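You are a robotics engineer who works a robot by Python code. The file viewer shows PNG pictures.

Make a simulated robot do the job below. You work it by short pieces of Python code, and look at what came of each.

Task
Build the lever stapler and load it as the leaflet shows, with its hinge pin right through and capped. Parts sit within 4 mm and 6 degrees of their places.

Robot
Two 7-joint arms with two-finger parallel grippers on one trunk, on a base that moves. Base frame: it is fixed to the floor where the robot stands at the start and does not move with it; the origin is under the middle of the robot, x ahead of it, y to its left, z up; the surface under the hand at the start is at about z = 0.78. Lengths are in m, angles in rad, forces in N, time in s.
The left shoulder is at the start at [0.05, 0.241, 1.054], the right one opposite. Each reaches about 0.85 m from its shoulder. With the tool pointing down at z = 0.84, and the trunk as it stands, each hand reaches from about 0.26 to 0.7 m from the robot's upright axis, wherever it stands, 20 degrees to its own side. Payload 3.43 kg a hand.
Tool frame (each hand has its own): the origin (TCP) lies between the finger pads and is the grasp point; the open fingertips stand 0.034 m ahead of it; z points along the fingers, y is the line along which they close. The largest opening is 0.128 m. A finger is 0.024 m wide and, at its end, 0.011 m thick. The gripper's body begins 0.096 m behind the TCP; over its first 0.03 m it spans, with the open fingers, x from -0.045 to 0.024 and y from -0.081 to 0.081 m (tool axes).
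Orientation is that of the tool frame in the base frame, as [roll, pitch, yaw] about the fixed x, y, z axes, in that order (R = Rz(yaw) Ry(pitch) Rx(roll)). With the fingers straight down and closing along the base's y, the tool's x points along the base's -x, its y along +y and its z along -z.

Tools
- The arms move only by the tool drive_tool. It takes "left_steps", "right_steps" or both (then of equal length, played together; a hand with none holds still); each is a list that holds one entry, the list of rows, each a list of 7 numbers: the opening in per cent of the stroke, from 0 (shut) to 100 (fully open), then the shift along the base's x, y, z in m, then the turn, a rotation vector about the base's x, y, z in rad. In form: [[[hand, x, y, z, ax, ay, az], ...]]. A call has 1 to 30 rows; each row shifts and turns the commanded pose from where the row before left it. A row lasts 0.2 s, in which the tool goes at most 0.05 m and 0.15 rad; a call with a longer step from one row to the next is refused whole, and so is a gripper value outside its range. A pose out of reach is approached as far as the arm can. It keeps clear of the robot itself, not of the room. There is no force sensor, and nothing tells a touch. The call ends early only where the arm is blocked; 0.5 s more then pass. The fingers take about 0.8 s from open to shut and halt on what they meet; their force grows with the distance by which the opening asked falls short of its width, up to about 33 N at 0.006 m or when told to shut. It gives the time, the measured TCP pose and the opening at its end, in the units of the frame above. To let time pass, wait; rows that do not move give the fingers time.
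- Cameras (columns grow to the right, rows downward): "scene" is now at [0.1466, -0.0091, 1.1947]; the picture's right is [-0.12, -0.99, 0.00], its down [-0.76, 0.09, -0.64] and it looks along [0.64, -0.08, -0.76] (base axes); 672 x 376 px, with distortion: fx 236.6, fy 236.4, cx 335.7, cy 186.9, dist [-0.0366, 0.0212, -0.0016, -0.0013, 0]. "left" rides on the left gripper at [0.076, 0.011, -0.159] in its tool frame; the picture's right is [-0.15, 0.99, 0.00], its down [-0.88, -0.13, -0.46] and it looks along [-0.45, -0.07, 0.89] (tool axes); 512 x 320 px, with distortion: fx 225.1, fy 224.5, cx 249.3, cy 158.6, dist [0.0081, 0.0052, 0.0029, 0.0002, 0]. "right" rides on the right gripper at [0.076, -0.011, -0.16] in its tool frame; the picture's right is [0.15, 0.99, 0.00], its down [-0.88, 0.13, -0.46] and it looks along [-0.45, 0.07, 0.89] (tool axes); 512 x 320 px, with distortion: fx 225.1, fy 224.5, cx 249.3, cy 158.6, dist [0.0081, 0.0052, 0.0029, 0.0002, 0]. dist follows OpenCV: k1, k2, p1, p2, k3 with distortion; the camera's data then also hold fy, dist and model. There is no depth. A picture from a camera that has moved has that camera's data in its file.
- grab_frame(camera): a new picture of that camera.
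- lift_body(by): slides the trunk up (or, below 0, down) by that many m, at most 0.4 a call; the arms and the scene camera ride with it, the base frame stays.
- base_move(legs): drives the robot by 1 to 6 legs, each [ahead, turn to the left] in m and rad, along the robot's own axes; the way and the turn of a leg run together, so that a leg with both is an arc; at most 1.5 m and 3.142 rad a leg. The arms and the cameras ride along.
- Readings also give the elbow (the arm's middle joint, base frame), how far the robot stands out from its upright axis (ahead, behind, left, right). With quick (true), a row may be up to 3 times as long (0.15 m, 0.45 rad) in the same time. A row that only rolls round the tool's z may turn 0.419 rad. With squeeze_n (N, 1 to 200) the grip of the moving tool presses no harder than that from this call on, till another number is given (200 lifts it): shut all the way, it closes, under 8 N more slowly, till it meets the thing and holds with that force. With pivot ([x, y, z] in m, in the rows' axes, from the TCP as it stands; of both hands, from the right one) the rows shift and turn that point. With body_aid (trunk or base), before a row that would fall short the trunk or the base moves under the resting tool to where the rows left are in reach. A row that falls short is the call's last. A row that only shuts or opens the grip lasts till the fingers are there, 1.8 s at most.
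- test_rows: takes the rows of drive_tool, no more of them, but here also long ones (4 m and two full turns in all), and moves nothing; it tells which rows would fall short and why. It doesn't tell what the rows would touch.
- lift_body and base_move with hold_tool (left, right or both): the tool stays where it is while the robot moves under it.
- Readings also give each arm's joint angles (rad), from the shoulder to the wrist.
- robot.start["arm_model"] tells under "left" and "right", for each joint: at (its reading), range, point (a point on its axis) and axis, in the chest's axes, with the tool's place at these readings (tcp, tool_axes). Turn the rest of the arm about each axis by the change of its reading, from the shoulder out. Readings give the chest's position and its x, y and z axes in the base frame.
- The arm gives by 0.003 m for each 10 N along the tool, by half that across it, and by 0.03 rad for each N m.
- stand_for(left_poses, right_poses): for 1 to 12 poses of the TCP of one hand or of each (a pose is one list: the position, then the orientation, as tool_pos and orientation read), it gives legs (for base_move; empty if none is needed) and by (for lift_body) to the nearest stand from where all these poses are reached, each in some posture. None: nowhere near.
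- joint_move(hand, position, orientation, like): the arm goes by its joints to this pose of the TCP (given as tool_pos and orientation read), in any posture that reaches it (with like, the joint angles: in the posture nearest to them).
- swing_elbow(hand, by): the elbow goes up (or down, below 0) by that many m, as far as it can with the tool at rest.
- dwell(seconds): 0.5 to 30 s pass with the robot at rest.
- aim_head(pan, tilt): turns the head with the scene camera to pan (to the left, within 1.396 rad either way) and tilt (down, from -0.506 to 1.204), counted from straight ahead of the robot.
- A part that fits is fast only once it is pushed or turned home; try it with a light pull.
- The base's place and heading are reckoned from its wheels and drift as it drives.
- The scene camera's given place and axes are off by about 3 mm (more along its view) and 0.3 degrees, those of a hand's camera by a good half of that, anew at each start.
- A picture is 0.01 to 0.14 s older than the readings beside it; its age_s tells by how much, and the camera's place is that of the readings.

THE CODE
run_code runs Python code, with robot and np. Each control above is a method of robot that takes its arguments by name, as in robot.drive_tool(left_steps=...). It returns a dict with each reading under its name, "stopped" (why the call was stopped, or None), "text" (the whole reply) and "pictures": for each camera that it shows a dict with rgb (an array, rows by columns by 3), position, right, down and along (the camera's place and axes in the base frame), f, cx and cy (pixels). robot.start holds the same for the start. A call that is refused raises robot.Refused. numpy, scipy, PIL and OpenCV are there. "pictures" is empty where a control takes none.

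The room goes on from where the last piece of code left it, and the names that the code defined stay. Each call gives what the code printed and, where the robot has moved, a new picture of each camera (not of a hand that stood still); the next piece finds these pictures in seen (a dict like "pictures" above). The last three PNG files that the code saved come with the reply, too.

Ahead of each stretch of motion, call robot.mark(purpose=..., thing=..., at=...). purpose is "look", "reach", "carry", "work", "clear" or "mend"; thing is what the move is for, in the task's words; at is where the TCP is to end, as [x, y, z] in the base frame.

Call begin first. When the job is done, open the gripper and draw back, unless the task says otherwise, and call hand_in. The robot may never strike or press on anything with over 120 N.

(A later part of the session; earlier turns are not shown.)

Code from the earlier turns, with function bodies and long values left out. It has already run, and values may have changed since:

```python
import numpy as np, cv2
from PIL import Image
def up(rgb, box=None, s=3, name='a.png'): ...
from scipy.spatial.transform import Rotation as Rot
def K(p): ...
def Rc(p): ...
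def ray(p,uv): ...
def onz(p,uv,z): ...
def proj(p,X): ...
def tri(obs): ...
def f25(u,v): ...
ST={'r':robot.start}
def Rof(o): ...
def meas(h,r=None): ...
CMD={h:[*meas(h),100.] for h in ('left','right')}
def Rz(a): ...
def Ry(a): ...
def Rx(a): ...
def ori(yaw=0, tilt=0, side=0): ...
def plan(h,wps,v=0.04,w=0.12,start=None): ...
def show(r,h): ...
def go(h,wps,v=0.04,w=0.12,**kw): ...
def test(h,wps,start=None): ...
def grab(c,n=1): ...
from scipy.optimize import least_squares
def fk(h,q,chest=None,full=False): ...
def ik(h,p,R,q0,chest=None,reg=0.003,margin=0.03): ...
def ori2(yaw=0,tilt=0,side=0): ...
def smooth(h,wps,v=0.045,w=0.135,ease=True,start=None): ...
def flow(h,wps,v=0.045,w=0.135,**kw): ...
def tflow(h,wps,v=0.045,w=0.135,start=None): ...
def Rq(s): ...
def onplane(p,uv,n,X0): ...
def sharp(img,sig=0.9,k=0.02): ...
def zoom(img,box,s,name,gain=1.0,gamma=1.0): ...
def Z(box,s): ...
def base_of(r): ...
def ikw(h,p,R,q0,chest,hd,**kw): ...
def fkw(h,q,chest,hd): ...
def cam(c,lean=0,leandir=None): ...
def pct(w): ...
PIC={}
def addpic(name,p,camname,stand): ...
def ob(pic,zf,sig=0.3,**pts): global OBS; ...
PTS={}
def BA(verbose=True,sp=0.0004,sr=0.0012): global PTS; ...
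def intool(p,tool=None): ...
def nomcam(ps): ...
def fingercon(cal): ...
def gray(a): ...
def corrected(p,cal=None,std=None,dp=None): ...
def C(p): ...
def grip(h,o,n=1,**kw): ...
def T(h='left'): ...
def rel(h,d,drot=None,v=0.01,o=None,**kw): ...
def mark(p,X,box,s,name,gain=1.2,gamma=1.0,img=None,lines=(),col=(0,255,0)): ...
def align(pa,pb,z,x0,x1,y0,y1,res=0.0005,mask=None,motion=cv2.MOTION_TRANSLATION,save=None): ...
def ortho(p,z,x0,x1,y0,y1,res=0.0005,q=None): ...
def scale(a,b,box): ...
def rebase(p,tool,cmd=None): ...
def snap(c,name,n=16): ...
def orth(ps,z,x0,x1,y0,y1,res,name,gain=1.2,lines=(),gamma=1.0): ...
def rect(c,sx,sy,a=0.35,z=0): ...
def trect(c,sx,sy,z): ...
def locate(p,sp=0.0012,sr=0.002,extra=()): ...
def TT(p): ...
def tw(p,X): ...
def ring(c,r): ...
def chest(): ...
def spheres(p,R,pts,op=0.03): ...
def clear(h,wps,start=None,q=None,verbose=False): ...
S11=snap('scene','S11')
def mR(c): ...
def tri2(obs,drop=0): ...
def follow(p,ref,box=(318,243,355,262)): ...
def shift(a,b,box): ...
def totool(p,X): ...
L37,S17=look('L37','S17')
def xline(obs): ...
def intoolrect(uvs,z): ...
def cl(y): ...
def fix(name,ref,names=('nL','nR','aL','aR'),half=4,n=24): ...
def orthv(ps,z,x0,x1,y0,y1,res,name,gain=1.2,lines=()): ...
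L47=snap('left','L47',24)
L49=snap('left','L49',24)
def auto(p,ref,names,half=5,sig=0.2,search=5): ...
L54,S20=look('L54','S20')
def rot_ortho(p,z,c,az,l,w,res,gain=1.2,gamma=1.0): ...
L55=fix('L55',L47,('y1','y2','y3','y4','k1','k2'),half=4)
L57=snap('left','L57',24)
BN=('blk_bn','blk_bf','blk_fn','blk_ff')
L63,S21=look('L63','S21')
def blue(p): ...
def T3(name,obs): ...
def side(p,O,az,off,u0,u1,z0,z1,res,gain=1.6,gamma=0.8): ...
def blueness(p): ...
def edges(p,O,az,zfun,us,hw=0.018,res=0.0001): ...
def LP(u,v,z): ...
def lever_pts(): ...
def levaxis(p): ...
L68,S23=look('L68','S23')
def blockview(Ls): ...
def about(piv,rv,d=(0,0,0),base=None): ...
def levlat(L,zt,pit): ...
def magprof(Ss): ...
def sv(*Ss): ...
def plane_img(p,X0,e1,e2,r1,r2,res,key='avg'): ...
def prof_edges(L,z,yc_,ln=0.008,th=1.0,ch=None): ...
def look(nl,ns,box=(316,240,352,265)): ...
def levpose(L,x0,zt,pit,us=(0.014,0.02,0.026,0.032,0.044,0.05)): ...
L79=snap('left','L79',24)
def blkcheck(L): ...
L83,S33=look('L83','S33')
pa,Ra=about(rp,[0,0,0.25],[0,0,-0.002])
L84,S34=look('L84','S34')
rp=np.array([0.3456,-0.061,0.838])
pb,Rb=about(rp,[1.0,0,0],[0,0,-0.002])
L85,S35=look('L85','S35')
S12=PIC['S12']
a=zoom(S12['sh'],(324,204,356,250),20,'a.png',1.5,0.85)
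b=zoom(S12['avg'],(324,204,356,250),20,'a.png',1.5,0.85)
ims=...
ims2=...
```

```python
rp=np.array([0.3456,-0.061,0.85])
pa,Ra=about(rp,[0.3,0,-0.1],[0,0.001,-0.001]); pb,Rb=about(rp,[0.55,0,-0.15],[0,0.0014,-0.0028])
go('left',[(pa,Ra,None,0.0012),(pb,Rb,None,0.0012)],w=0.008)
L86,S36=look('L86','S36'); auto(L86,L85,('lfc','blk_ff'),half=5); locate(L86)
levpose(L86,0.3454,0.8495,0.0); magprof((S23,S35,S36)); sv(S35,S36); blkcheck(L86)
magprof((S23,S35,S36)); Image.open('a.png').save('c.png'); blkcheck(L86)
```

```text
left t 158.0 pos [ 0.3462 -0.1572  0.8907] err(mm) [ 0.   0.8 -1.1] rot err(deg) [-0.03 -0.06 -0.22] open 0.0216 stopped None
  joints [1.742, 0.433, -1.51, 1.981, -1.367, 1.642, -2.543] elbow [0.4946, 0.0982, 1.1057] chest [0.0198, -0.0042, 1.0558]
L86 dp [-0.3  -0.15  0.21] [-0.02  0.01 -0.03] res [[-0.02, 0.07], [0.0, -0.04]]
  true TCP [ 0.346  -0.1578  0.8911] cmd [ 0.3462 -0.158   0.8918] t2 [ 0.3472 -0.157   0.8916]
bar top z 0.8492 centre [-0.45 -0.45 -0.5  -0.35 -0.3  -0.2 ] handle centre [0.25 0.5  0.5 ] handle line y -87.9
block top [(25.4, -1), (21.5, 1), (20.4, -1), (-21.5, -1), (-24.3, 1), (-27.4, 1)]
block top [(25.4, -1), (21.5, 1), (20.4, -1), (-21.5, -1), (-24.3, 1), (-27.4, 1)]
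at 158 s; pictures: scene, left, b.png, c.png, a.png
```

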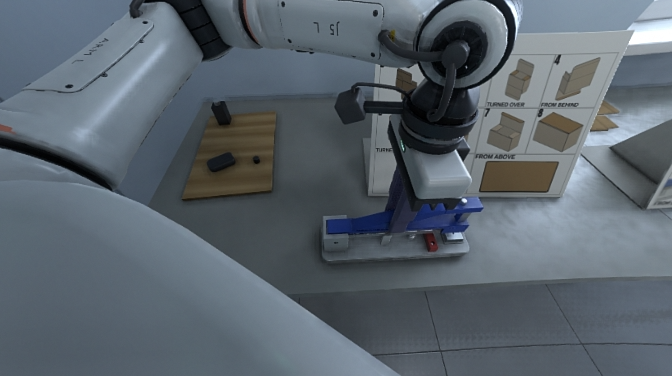

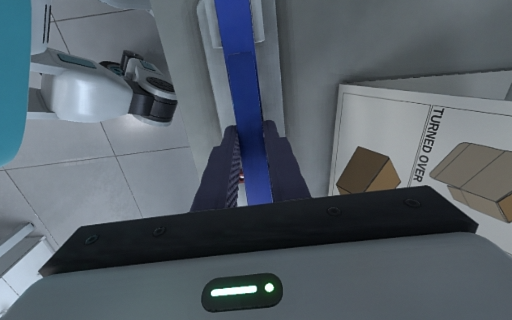

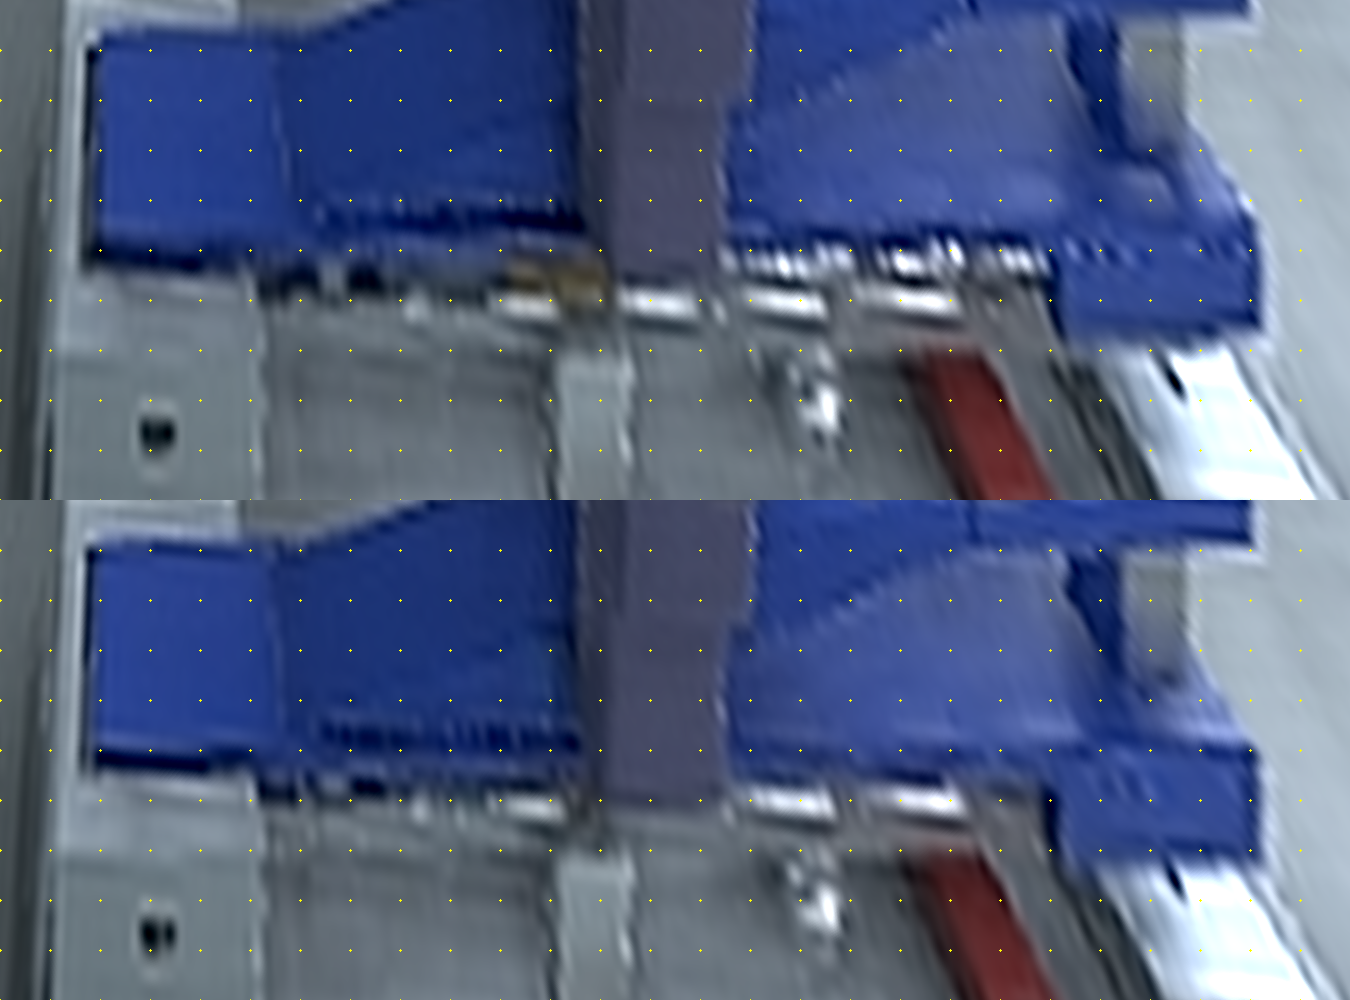

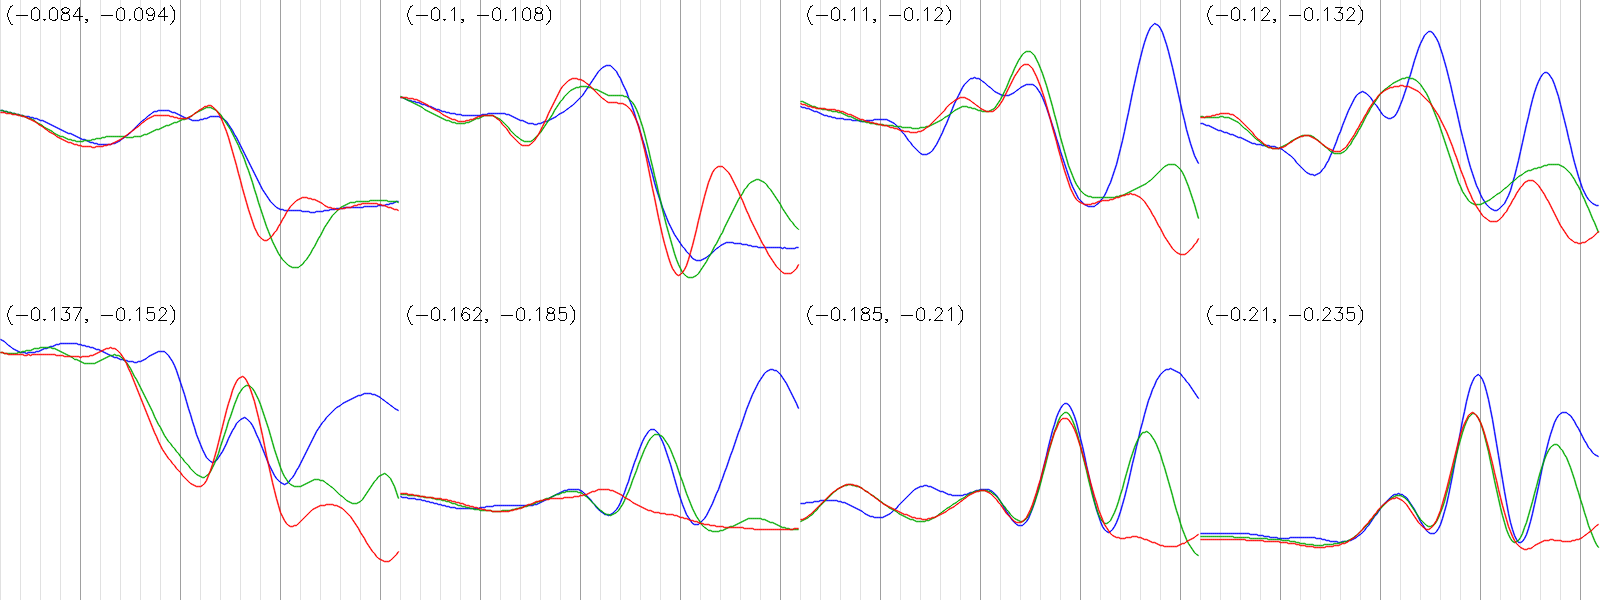

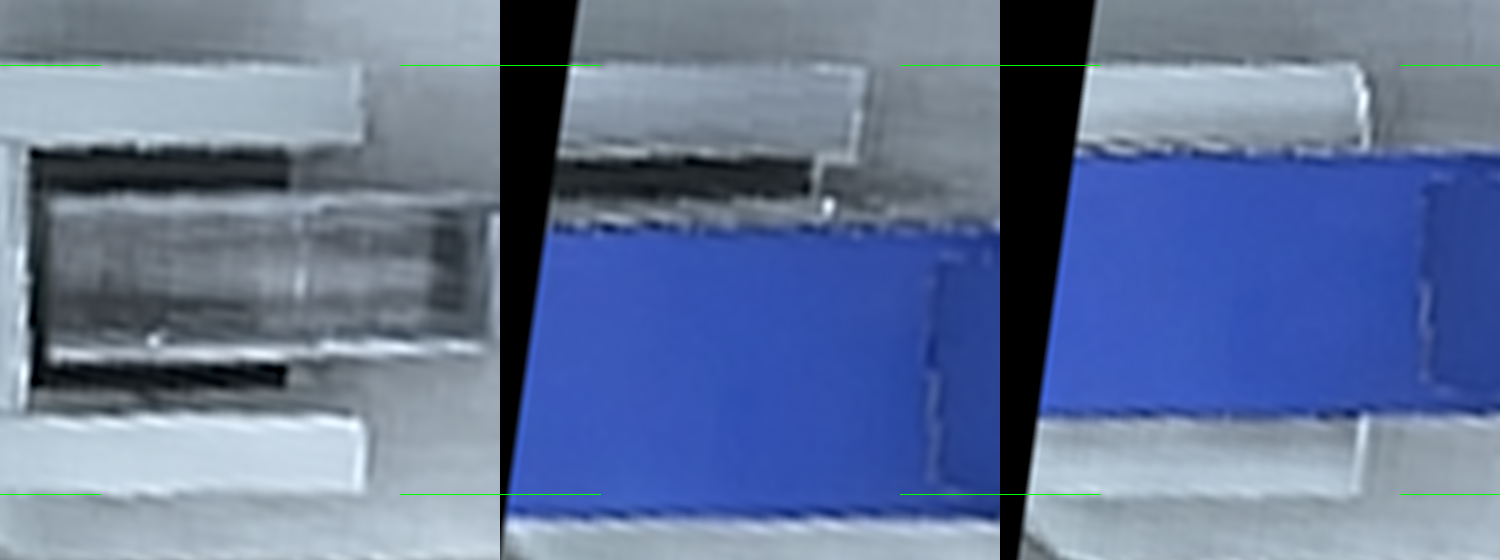

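```python
go('left',[(CMD['left'][0]+[0,0.0006,-0.0004],None,None,0.001),(CMD['left'][0]+[0,0.0007,-0.0022],None,None,0.001)])
L87,S37=look('L87','S37'); auto(L87,L86,('lfc','blk_ff','blk_fn'),half=5); locate(L87)
levpose(L87,0.3454,0.848,0.0); sv(S36,S37)
magprof((S23,S36,S37)); Image.open('a.png').save('c.png'); blkcheck(L87)
```

```text
left t 158.9 pos [ 0.3474 -0.1562  0.8892] err(mm) [ 1.2  1.1 -0.4] rot err(deg) [-0.2  -0.06 -0.04] open 0.0216 stopped None
  joints [1.738, 0.44, -1.511, 1.986, -1.37, 1.639, -2.543] elbow [0.4959, 0.1012, 1.1059] chest [0.0197, -0.0044, 1.0558]
blk_fn cc 0.8396318
L87 dp [-0.64 -0.23  0.72] [ 0.   -0.    0.02] res [[0.02, 0.01], [0.02, -0.06], [-0.05, 0.06]]
  true TCP [ 0.3463 -0.157   0.8898] cmd [ 0.3462 -0.1573  0.8896] t2 [ 0.3468 -0.1566  0.8895]
bar top z 0.8473 centre [-0.5  -0.5  -0.45 -0.4  -0.25 -0.15] handle centre [0.6  0.8  0.85] handle line y -87.2
block top [(22.5, -1), (21.3, 1), (20.2, -1), (-21.6, -1), (-22.8, 1), (-24.5, 1)]
at 159 s; pictures: scene, b.png, c.png, a.png
```

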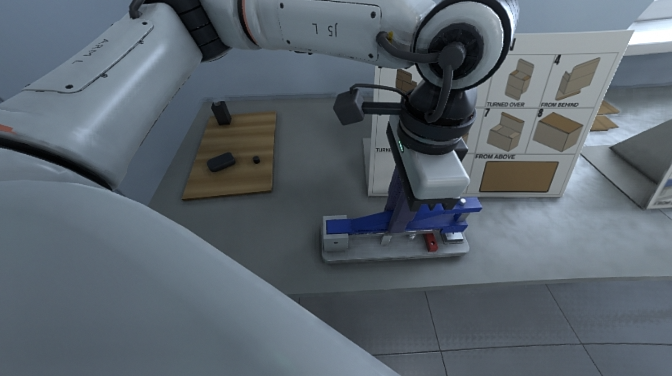

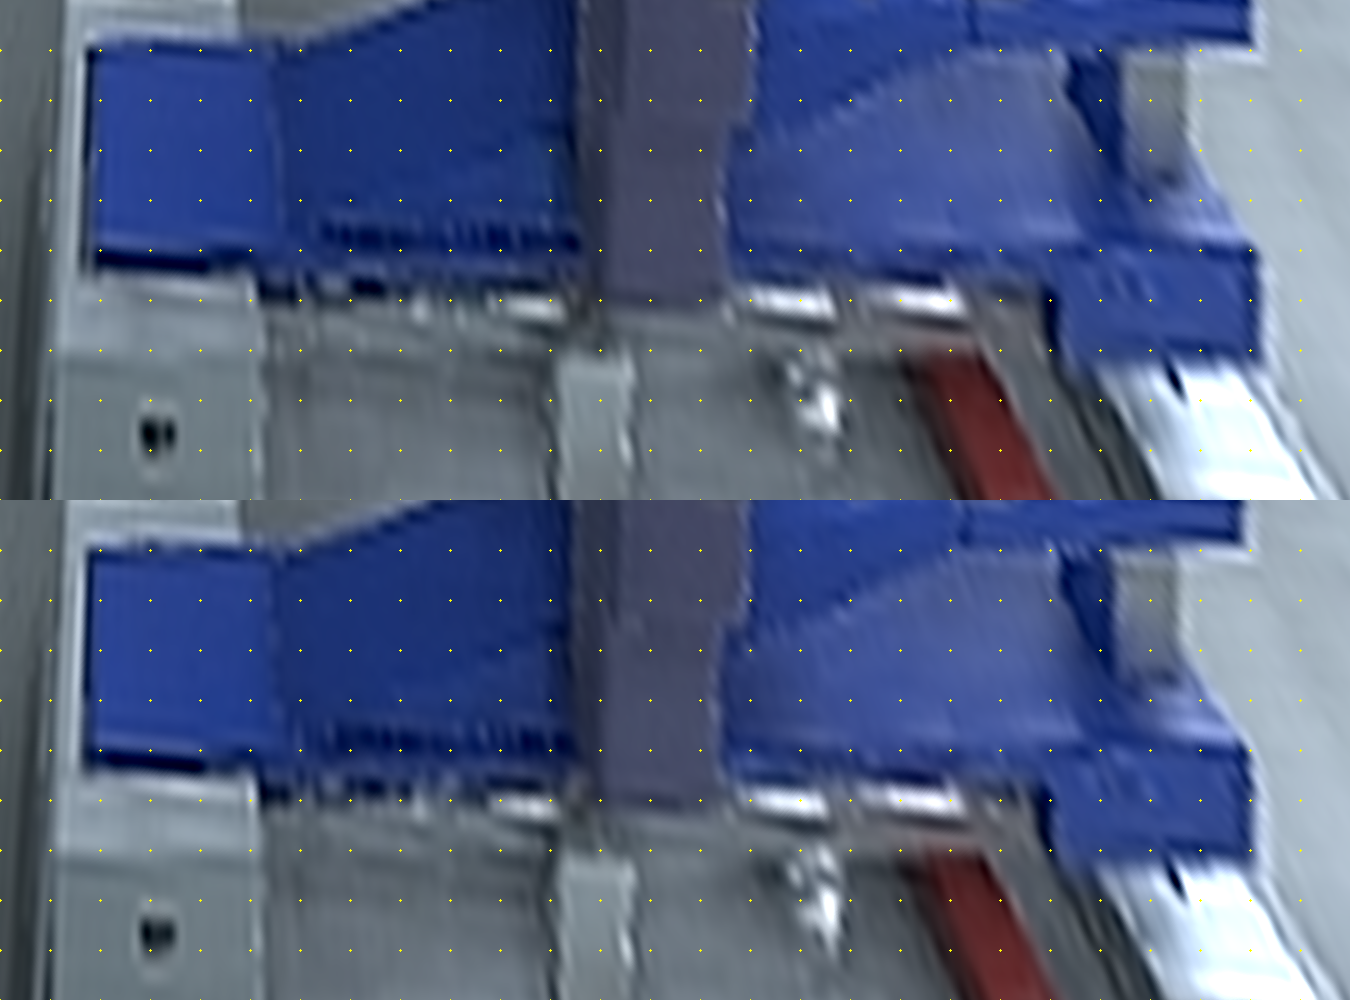

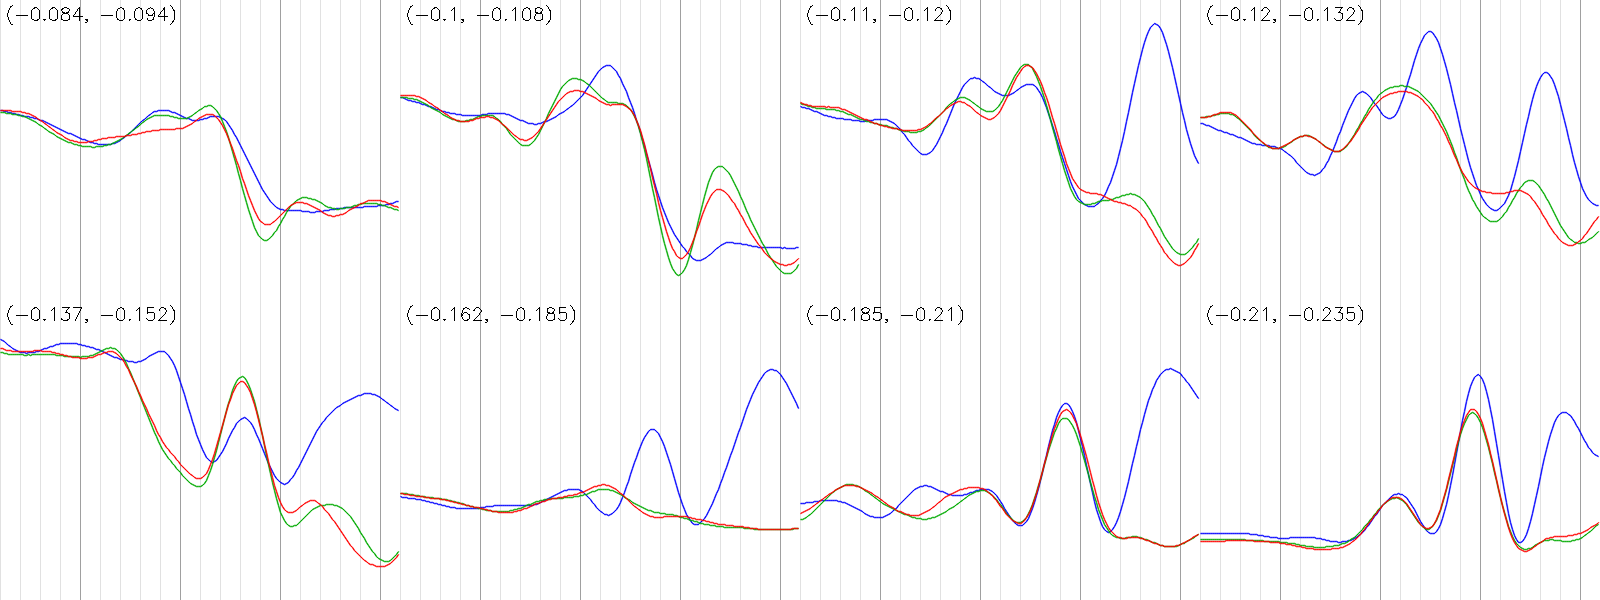

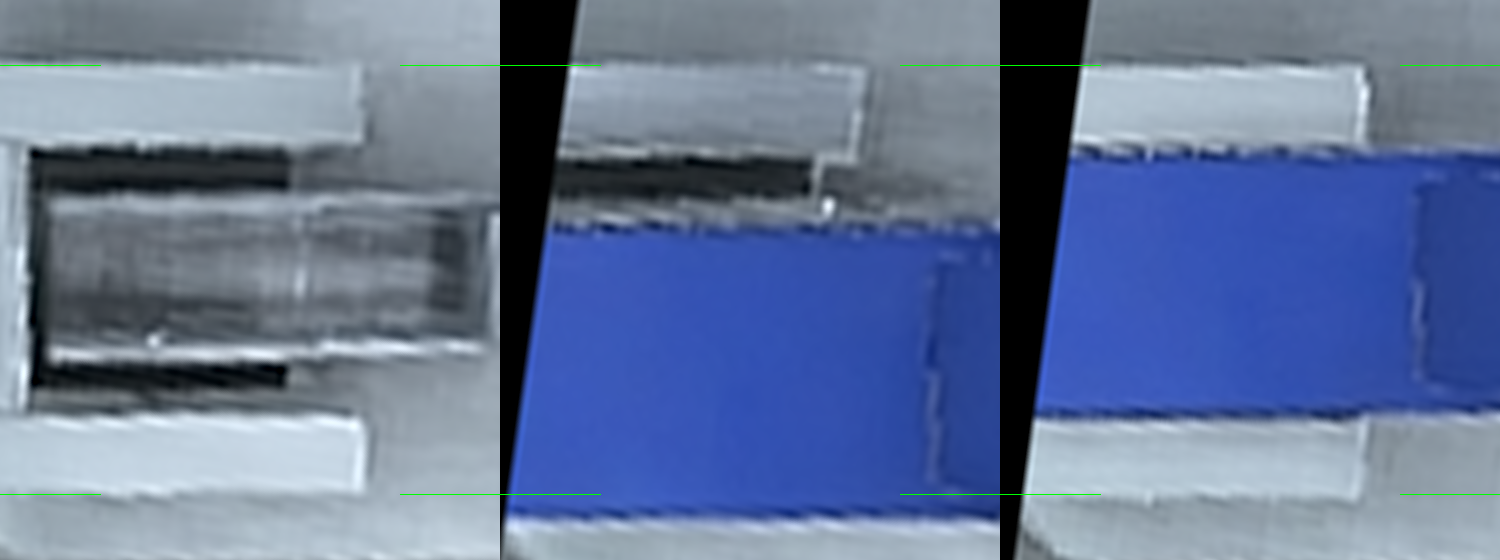

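```python
robot.mark(purpose='clear',thing='lever',at=[0.352,-0.125,0.945])
grip('left',pct(0.036),n=3)
flow('left',[(CMD['left'][0]+[0,0.002,0.022],None,None),([0.352,-0.125,0.945],cam(-266),pct(0.045))],v=0.03)
L88,S38=look('L88','S38')
mark(L88,[PTS[k] for k in BN],(196,20,296,120),10,'a.png',1.3)
sv(S37,S38)
zoom(S38['sh'],(310,185,500,275),7,'c.png',1.4,0.9)
```

```text
left t 160.1 pos [ 0.3475 -0.1557  0.8883] err(mm) [ 1.3  1.6 -1.3] rot err(deg) [-0.26  0.05 -0.04] open 0.0366 stopped None
  joints [1.737, 0.44, -1.511, 1.988, -1.374, 1.637, -2.541] elbow [0.4959, 0.1012, 1.1059] chest [0.0197, -0.0042, 1.0558]
left t 161.3 pos [ 0.3531 -0.1225  0.9443] err(mm) [ 1.1  2.5 -0.7] rot err(deg) [-0.29  0.07  0.02] open 0.0452 stopped None
  joints [1.843, 0.546, -1.426, 2.042, -1.23, 1.71, -2.508] elbow [0.4952, 0.1376, 1.1323] chest [0.0189, -0.0068, 1.0532]
at 161 s; pictures: scene, left, a.png, b.png, c.png
```

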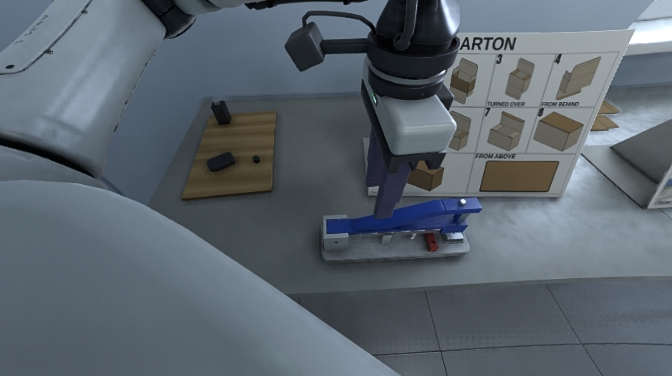

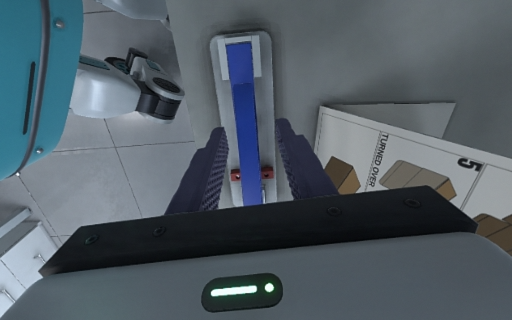

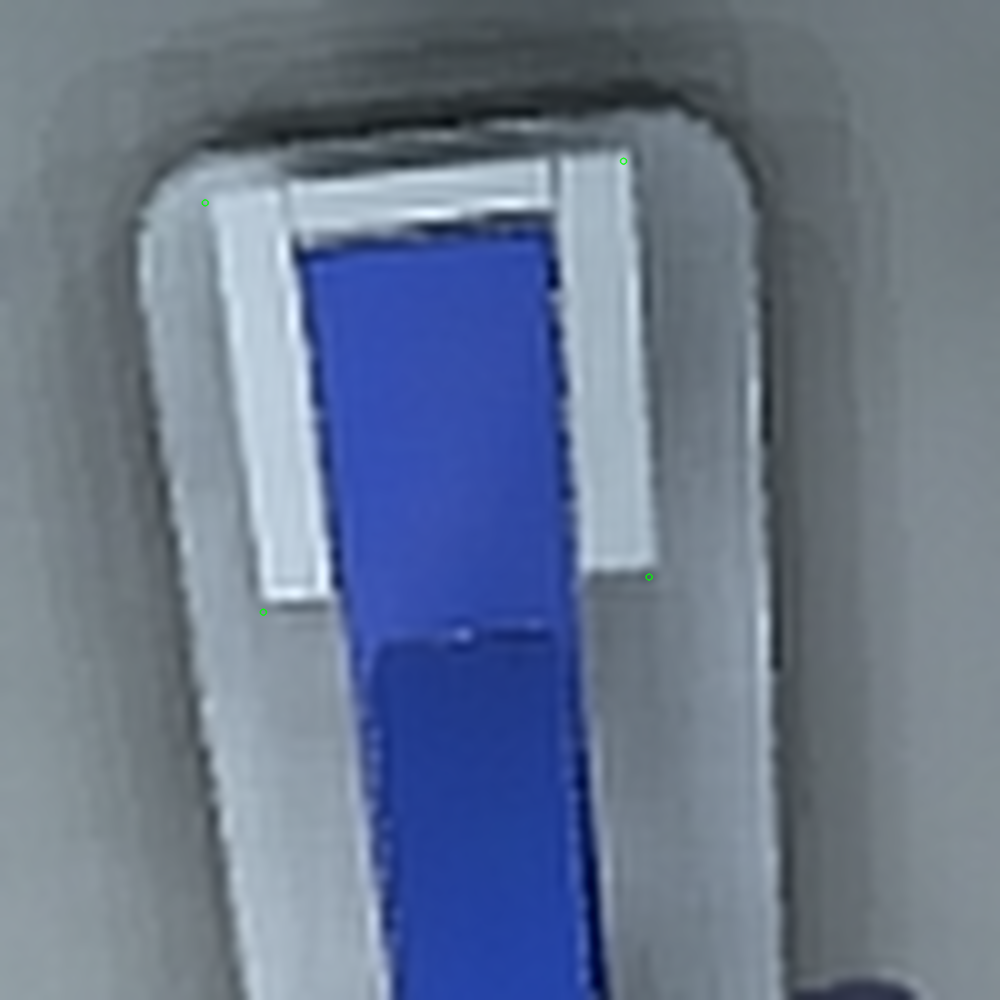

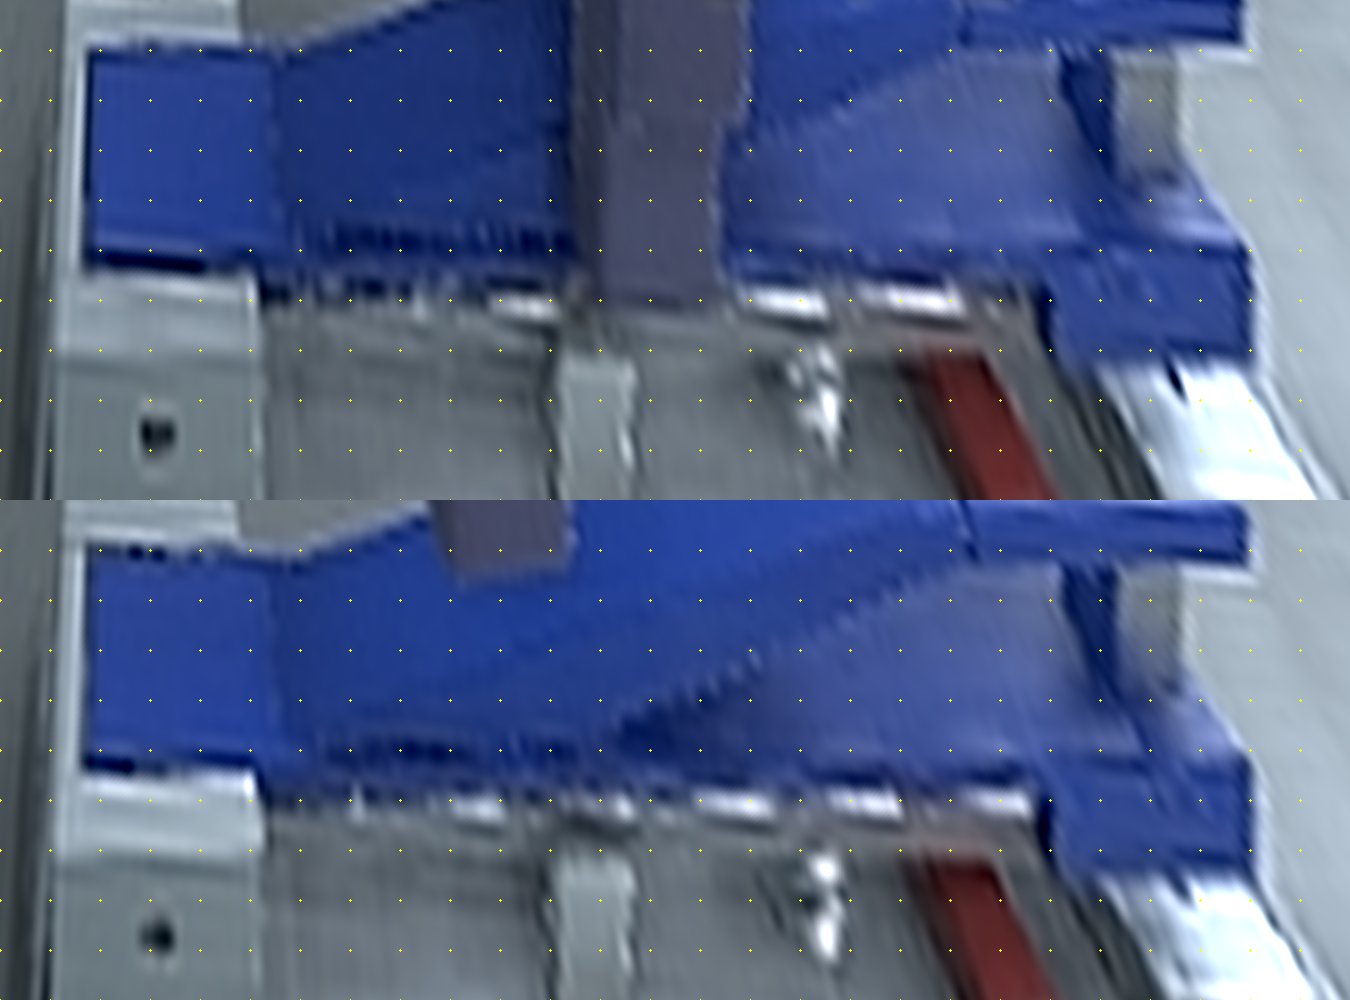

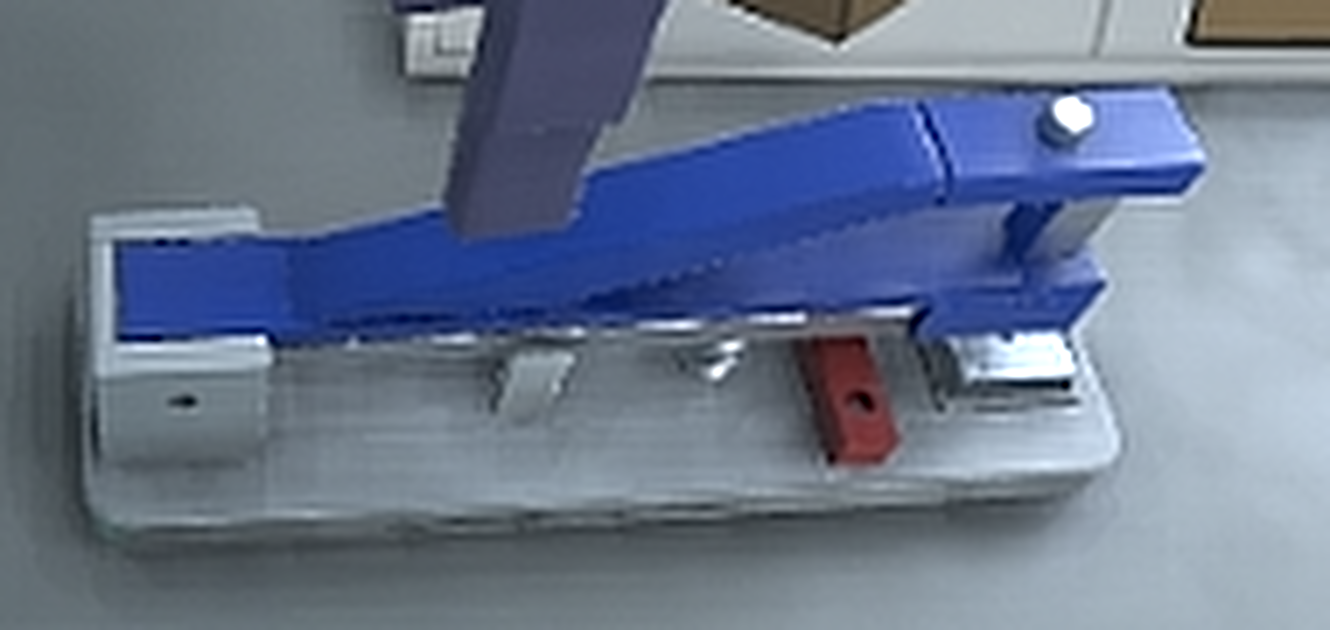

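```python
ob('L88',Z((196,20),10),blk_bn=(212,193),blk_bf=(630,151),blk_fn=(266,604),blk_ff=(656,568)); auto(L88,L87,('lfc',),half=7); locate(L88)
levpose(L88,0.3454,0.8465,0.0)
def Rfx(f,x):
    f=np.array(f,float); f/=np.linalg.norm(f); x=np.array(x,float); x=x-f*(x@f); x/=np.linalg.norm(x); return np.c_[x,np.cross(f,x),f]
def rpy(R): return [float(v) for v in Rot.from_matrix(R).as_euler('xyz')]
def pose(p,R): return [float(v) for v in p]+rpy(R)
def hz(a): return np.array([np.cos(np.radians(a)),np.sin(np.radians(a)),0])
UP=np.array([0,0,1.])
pinh=np.array([0.7277,0.2334,0.848]); hole=np.array([0.324,-0.0612,0.8323])
def pickR(th,e,camtop=True): 
    f=hz(e)*np.sin(np.radians(th))-UP*np.cos(np.radians(th)); return Rfx(f,UP if camtop else -UP)
def insR(th,camtop=True,rho=0):
    f=np.array([np.cos(np.radians(th)),0,-np.sin(np.radians(th))]); R=Rfx(f,[-1,0,0] if camtop else [1,0,0]); return Rx(rho)@R
for th,ct in ((85,True),(78,True),(70,True),(60,True),(45,False),(45,True),(20,False),(1,False)):
    Ri=insR(th,ct); Rk=pickR(th,10,ct)
    P1=[pose(hole+[-0.07,0,0]-Ri[:,2]*0.026,Ri),pose(hole+[-0.006,0,0]-Ri[:,2]*0.026,Ri)]
    P2=[pose(pinh-Rk[:,2]*0.026,Rk),pose(pinh+[0,0,0.07]-Rk[:,2]*0.026,Rk)]
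    for nm,P in (('ins',P1),('pick',P2),('both',P1+P2)):
        try: r=robot.stand_for(left_poses=P); print(th,ct,nm,r['text'][:230].replace('\n',' | '))
        except Exception as e: print(th,ct,nm,'ERR',e)
```

```text
L88 dp [-0.57 -0.78 -0.17] [ 0.04 -0.02  0.12] res [[-0.15, 0.03], [-0.02, 0.15], [0.15, 0.02], [-0.19, 0.18], [0.12, -0.2]]
  true TCP [ 0.3525 -0.1233  0.9441] cmd [ 0.352 -0.125  0.945] t2 [ 0.354  -0.1229  0.9441]
bar top z 0.8433 centre [-0.25 -0.3  -0.25 -0.25 -0.25 -0.  ] handle centre [1.3 0.8 1. ] handle line y -87.1
85 True ins legs: [[-0.075, 0.0]] | by: 0.0
85 True pick legs: [] | by: 0.0
85 True both legs: [[-0.075, 0.0]] | by: 0.0
78 True ins legs: [[-0.075, 0.0]] | by: 0.0
78 True pick legs: [] | by: 0.0
78 True both legs: [[-0.075, 0.0]] | by: 0.0
70 True ins legs: [[-0.075, 0.0]] | by: 0.0
70 True pick legs: [] | by: 0.0
70 True both legs: [[-0.075, 0.0]] | by: 0.0
60 True ins legs: [[-0.15, 0.0]] | by: 0.0
60 True pick legs: [] | by: 0.0
60 True both legs: [[-0.15, 0.0]] | by: 0.0
45 False ins legs: [[-0.15, 0.0]] | by: 0.0
45 False pick legs: [] | by: 0.0
45 False both legs: [[-0.15, 0.0]] | by: 0.0
45 True ins legs: [[-0.15, 0.0]] | by: 0.0
45 True pick legs: [] | by: 0.0
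45 True both legs: [[-0.15, 0.0]] | by: 0.0
20 False ins legs: [[0.0, 0.785], [-0.2121, 0.0], [0.0, -0.785]] | by: 0.0
20 False pick legs: [] | by: 0.0
20 False both legs: [[0.0, -0.464], [-0.1677, 0.0], [0.0, -0.059]] | by: 0.0
1 False ins legs: [[-0.225, 0.0]] | by: 0.0
1 False pick legs: [[0.0, -1.571], [-0.075, 0.0], [0.0, 1.047]] | by: -0.1
1 False both legs: [[0.0, -0.785], [-0.2121, 0.0], [0.0, -0.262]] | by: -0.1
at 161 s; pictures: scene
```

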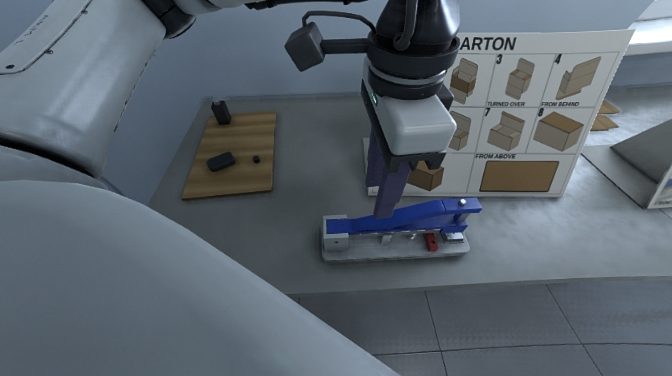

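```python
ims=[]
for L in (L47,L49,L55,L57):
    uv=proj(C(L),[[0.7277,0.2334,0.84]])[0]; x0=int(uv[0]-30); y0=int(uv[1]-30); print(L['name'],x0,y0,np.round(C(L)['position'],3))
    ims.append(zoom(L['sh'],(x0,y0,x0+60,y0+60),10,'a.png',2.4,0.75))
Image.fromarray(np.vstack([np.hstack(ims[:2]),np.hstack(ims[2:])])).save('a.png')
ch,hd=chest(); q0=ST['r']['left_joint angles']
for c in (-150,-120,-90,-60,-30,0):
    for z in (0.876,0.945):
        q,e1,e2=ikw('left',[0.7277,0.2334,z],cam(c),[1.8,1.4,-1.8,1.2,-1.5,1.7,np.radians(c+25)],ch,hd); print(c,z,np.round(q,2),round(e1,4))
```

```text
L47 158 139 [0.636 0.16  1.019]
L49 149 157 [0.636 0.16  0.991]
L55 94 141 [0.622 0.131 1.009]
L57 83 151 [0.621 0.129 0.993]
-150 0.876 [ 1.85  1.25 -1.76  1.1  -1.53  1.67 -2.18] 0.0
-150 0.945 [ 1.98  1.19 -1.74  1.02 -1.56  1.83 -2.21] 0.0
-120 0.876 [ 1.85  1.25 -1.76  1.1  -1.53  1.67 -1.66] 0.0
-120 0.945 [ 1.98  1.19 -1.74  1.02 -1.56  1.83 -1.69] 0.0
-90 0.876 [ 1.85  1.25 -1.76  1.1  -1.53  1.67 -1.13] 0.0
-90 0.945 [ 1.98  1.19 -1.74  1.02 -1.56  1.83 -1.16] 0.0
-60 0.876 [ 1.85  1.25 -1.76  1.1  -1.53  1.67 -0.61] 0.0
-60 0.945 [ 1.98  1.19 -1.74  1.02 -1.56  1.83 -0.64] 0.0
-30 0.876 [ 1.85  1.25 -1.76  1.1  -1.53  1.67 -0.09] 0.0
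-30 0.945 [ 1.98  1.19 -1.74  1.02 -1.56  1.83 -0.12] 0.0
0 0.876 [ 1.85  1.25 -1.76  1.1  -1.53  1.67  0.44] 0.0
0 0.945 [ 1.98  1.19 -1.74  1.02 -1.56  1.83  0.41] 0.0
at 161 s; pictures: a.png
```

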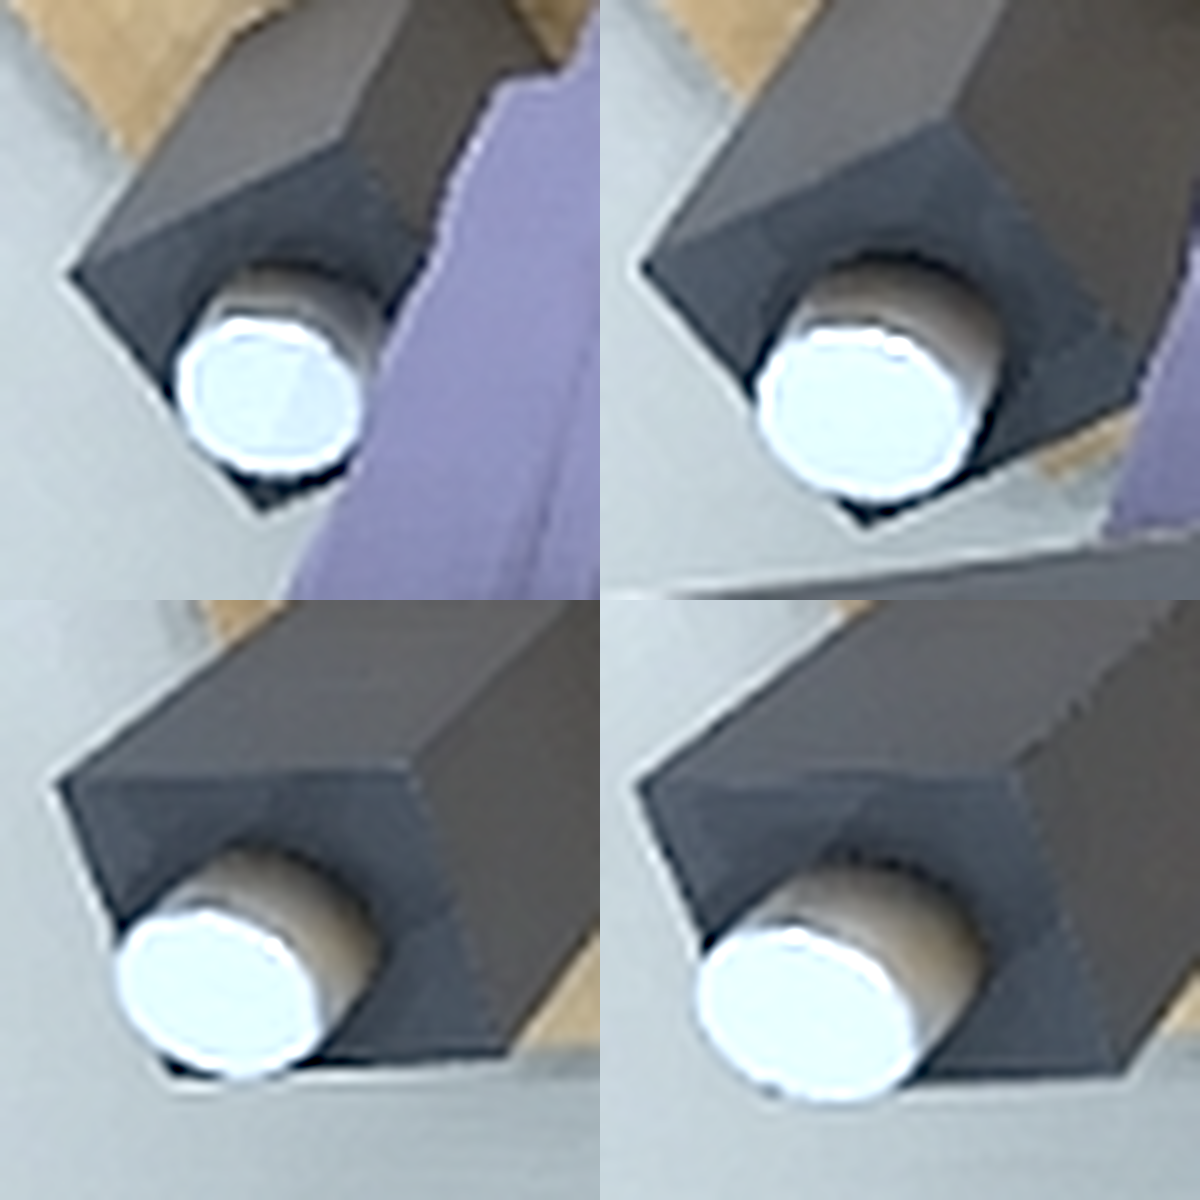

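```python
org={'L47':(158,139),'L49':(149,157),'L55':(94,141),'L57':(83,151)}
obsH={'A':{'L47':(343,143),'L49':(345,115),'L55':(412,170),'L57':(412,175)},'B':{'L47':(66,273),'L49':(37,265),'L55':(55,182),'L57':(37,188)},'C':{'L47':(262,515),'L49':(268,530),'L55':(172,482)},'D':{'L55':(510,455),'L57':(528,474)},'P':{'L47':(270,397),'L49':(265,415),'L55':(218,393),'L57':(207,415)}}
zb=Z((95,125),10); base={'A':zb(642,87),'B':zb(358,102),'D':zb(700,335)}
def hmodel(x):
    cx,cy,a,s,zt,zp=x; e1=hz(a)*s/2; e2=hz(a+90)*s/2; c=np.array([cx,cy,0])
    return {'A':c-e1-e2+UP*zt,'B':c+e1-e2+UP*zt,'C':c+e1+e2+UP*zt,'D':c-e1+e2+UP*zt,'P':c+UP*zp}
def f(x):
    M=hmodel(x); r=[]
    for k,o in obsH.items():
        for n,uv in o.items(): r+=list(proj(C(PIC[n]),M[k])[0]-Z(org[n],10)(*uv))
    for k,uv in base.items(): r+=list(proj(C(L55),np.r_[M[k][:2],0.7855])[0]-uv)
    return np.array(r)
s=least_squares(f,[0.7277,0.2334,10,0.028,0.841,0.853],x_scale=[.001,.001,1,.001,.001,.001]); print(np.round(s.x,4),np.round(np.abs(s.fun).max(),2),np.round(np.sqrt((s.fun**2).mean()),2)); HM=hmodel(s.x); HX=s.x
Image.fromarray(np.hstack([rot_ortho(L,HX[5],HX[:2],0,0.03,0.03,0.0001,1.5) for L in (L47,L49,L55,L57)])).save('a.png')
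```

```text
[0.7289 0.2348 4.7279 0.0297 0.8413 0.8521] 0.88 0.33
at 161 s; pictures: a.png
```

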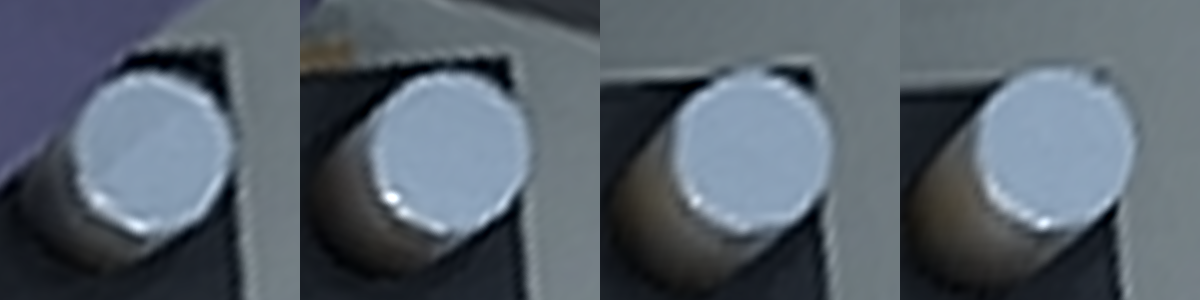

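```python
PTS['pinh']=HM['P']; PTS['hA']=HM['A']; PTS['hB']=HM['B']; PTS['hC']=HM['C']; PTS['hD']=HM['D']
cpin=-130
wps=[([0.42,-0.01,0.955],cam(-228),pct(0.036)),([0.55,0.11,0.95],cam(-185),pct(0.036)),([0.69,0.21,0.925],cam(-142),pct(0.034)),([0.7275,0.2343,0.898],cam(cpin),pct(0.032))]
clear('left',wps)
t=tflow('left',wps+[([0.7289,0.2348,0.877],None,None),([0.7289,0.2348,0.95],None,None)]); print(t['text']); assert 'every row' in t['text']
robot.mark(purpose='reach',thing='hinge pin',at=[0.7289,0.2348,0.877])
flow('left',wps)
L89=snap('left','L89',24)
mark(L89,list(HM.values()),(206,80,306,180),10,'a.png',2.0,0.8)
```

```text
leaflet clearance (0.11530075220127563, 'finger', 0) lowest (np.float64(0.978), 'body', 18) q end [ 1.79  1.24 -1.61  1.09 -1.59  1.76 -1.84] elbow [0.4512 0.3391 1.0787]
21 rows
every row is in reach
every row is in reach
left t 165.7 pos [0.728  0.2353 0.8959] err(mm) [ 0.5  1.  -2.1] rot err(deg) [-0.02 -0.03 -0.23] open 0.0326 stopped None
  joints [1.728, 1.251, -1.536, 1.089, -1.611, 1.756, -1.841] elbow [0.4508, 0.3389, 1.0761] chest [0.02, -0.0057, 1.0582]
at 166 s; pictures: scene, left, a.png
```

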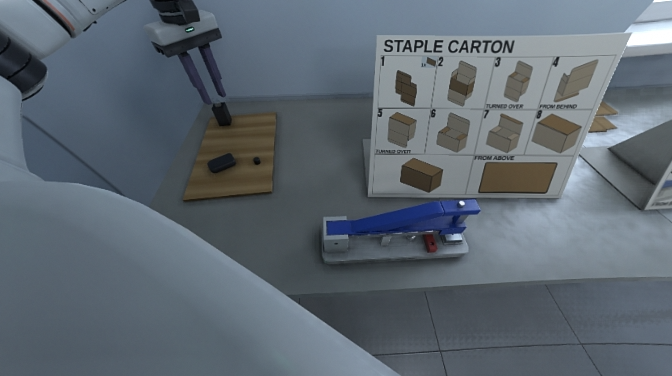

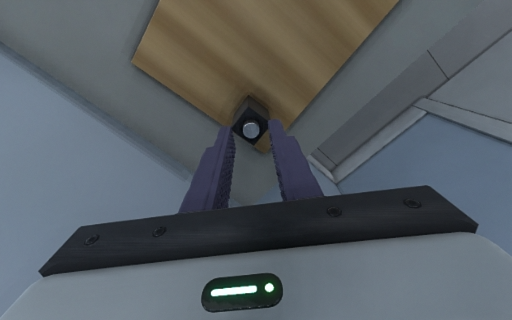

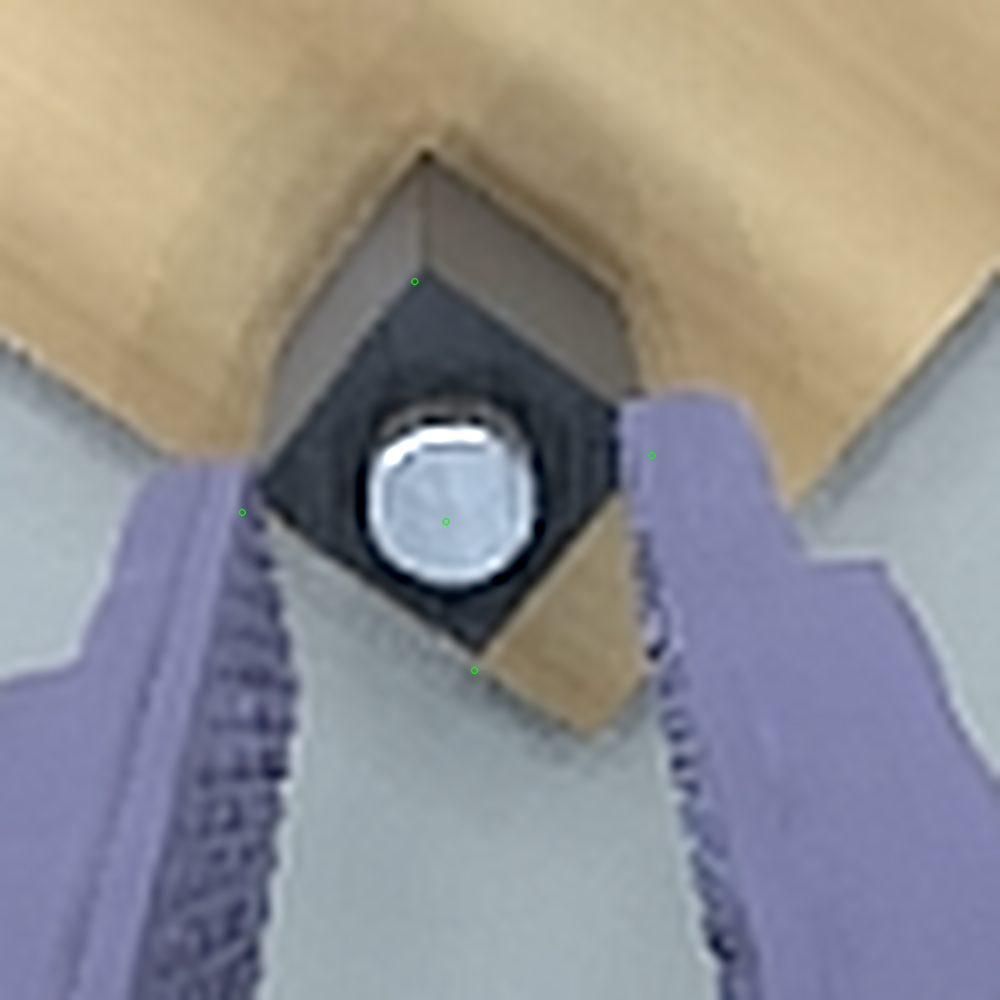

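```python
z89=Z((206,80),10)
o89={'A':(427,265),'B':(253,493),'C':(480,655),'P':(452,505)}; b89={'A':(427,152),'D':(621,298)}
dp0={n:PIC[n]['dp'].copy() for n in org}
names=list(org)
def f(x):
    M=hmodel(x[:6]); r=[]
    cams={n:corrected(PIC[n],dp=dp0[n]+np.r_[x[6+3*i:9+3*i],0,0,0]) for i,n in enumerate(names)}; c89=corrected(L89,dp=x[18:24])
    for k,o in obsH.items():
        for n,uv in o.items(): r+=list((proj(cams[n],M[k])[0]-Z(org[n],10)(*uv))/0.3)
    for k,uv in base.items(): r+=list((proj(cams['L55'],np.r_[M[k][:2],0.7855])[0]-uv)/0.3)
    for k,uv in o89.items(): r+=list((proj(c89,M[k])[0]-z89(*uv))/0.3)
    for k,uv in b89.items(): r+=list((proj(c89,np.r_[M[k][:2],0.7855])[0]-z89(*uv))/0.3)
    return np.r_[r,x[6:18]/0.0005,x[18:21]/0.0009,x[21:24]/0.002]
s=least_squares(f,np.r_[HX,np.zeros(18)],x_scale=[.001,.001,1]+[.001]*21); print(np.round(s.x[:6],4),np.round(s.x[18:21]*1000,2),np.round(np.abs(s.fun).max(),2))
HX=s.x[:6]; HM=hmodel(HX); L89['dp']=s.x[18:24]
for k in 'ABCD': PTS['h'+k]=HM[k]
PTS['pinh']=HM['P']; print(TT(L89)[0],totool(L89,HM['P']))
```

```text
[0.729  0.2349 4.6423 0.0297 0.8409 0.8518] [1.46 0.22 0.97] 1.93
[0.7294 0.235  0.8976] [[0.0003 0.0003 0.0458]]
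at 166 s; pictures: none, as the robot has not moved
```

```python
go('left',[(CMD['left'][0]+[-0.0001,0,-0.014],None,pct(0.026),0.014),(CMD['left'][0]+[-0.0001,0,-0.0198],None,None,0.006)])
L90=snap('left','L90',24)
mark(L90,list(HM.values()),(206,80,306,180),10,'a.png',2.0,0.8)
```

```text
left t 166.7 pos [0.7273 0.2353 0.8777] err(mm) [-0.1  1.  -0.5] rot err(deg) [-0.02 -0.03 -0.23] open 0.0261 stopped None
  joints [1.686, 1.265, -1.543, 1.112, -1.6, 1.709, -1.833] elbow [0.45, 0.345, 1.0719] chest [0.0195, -0.0058, 1.0583]
at 167 s; pictures: scene, left, a.png
```

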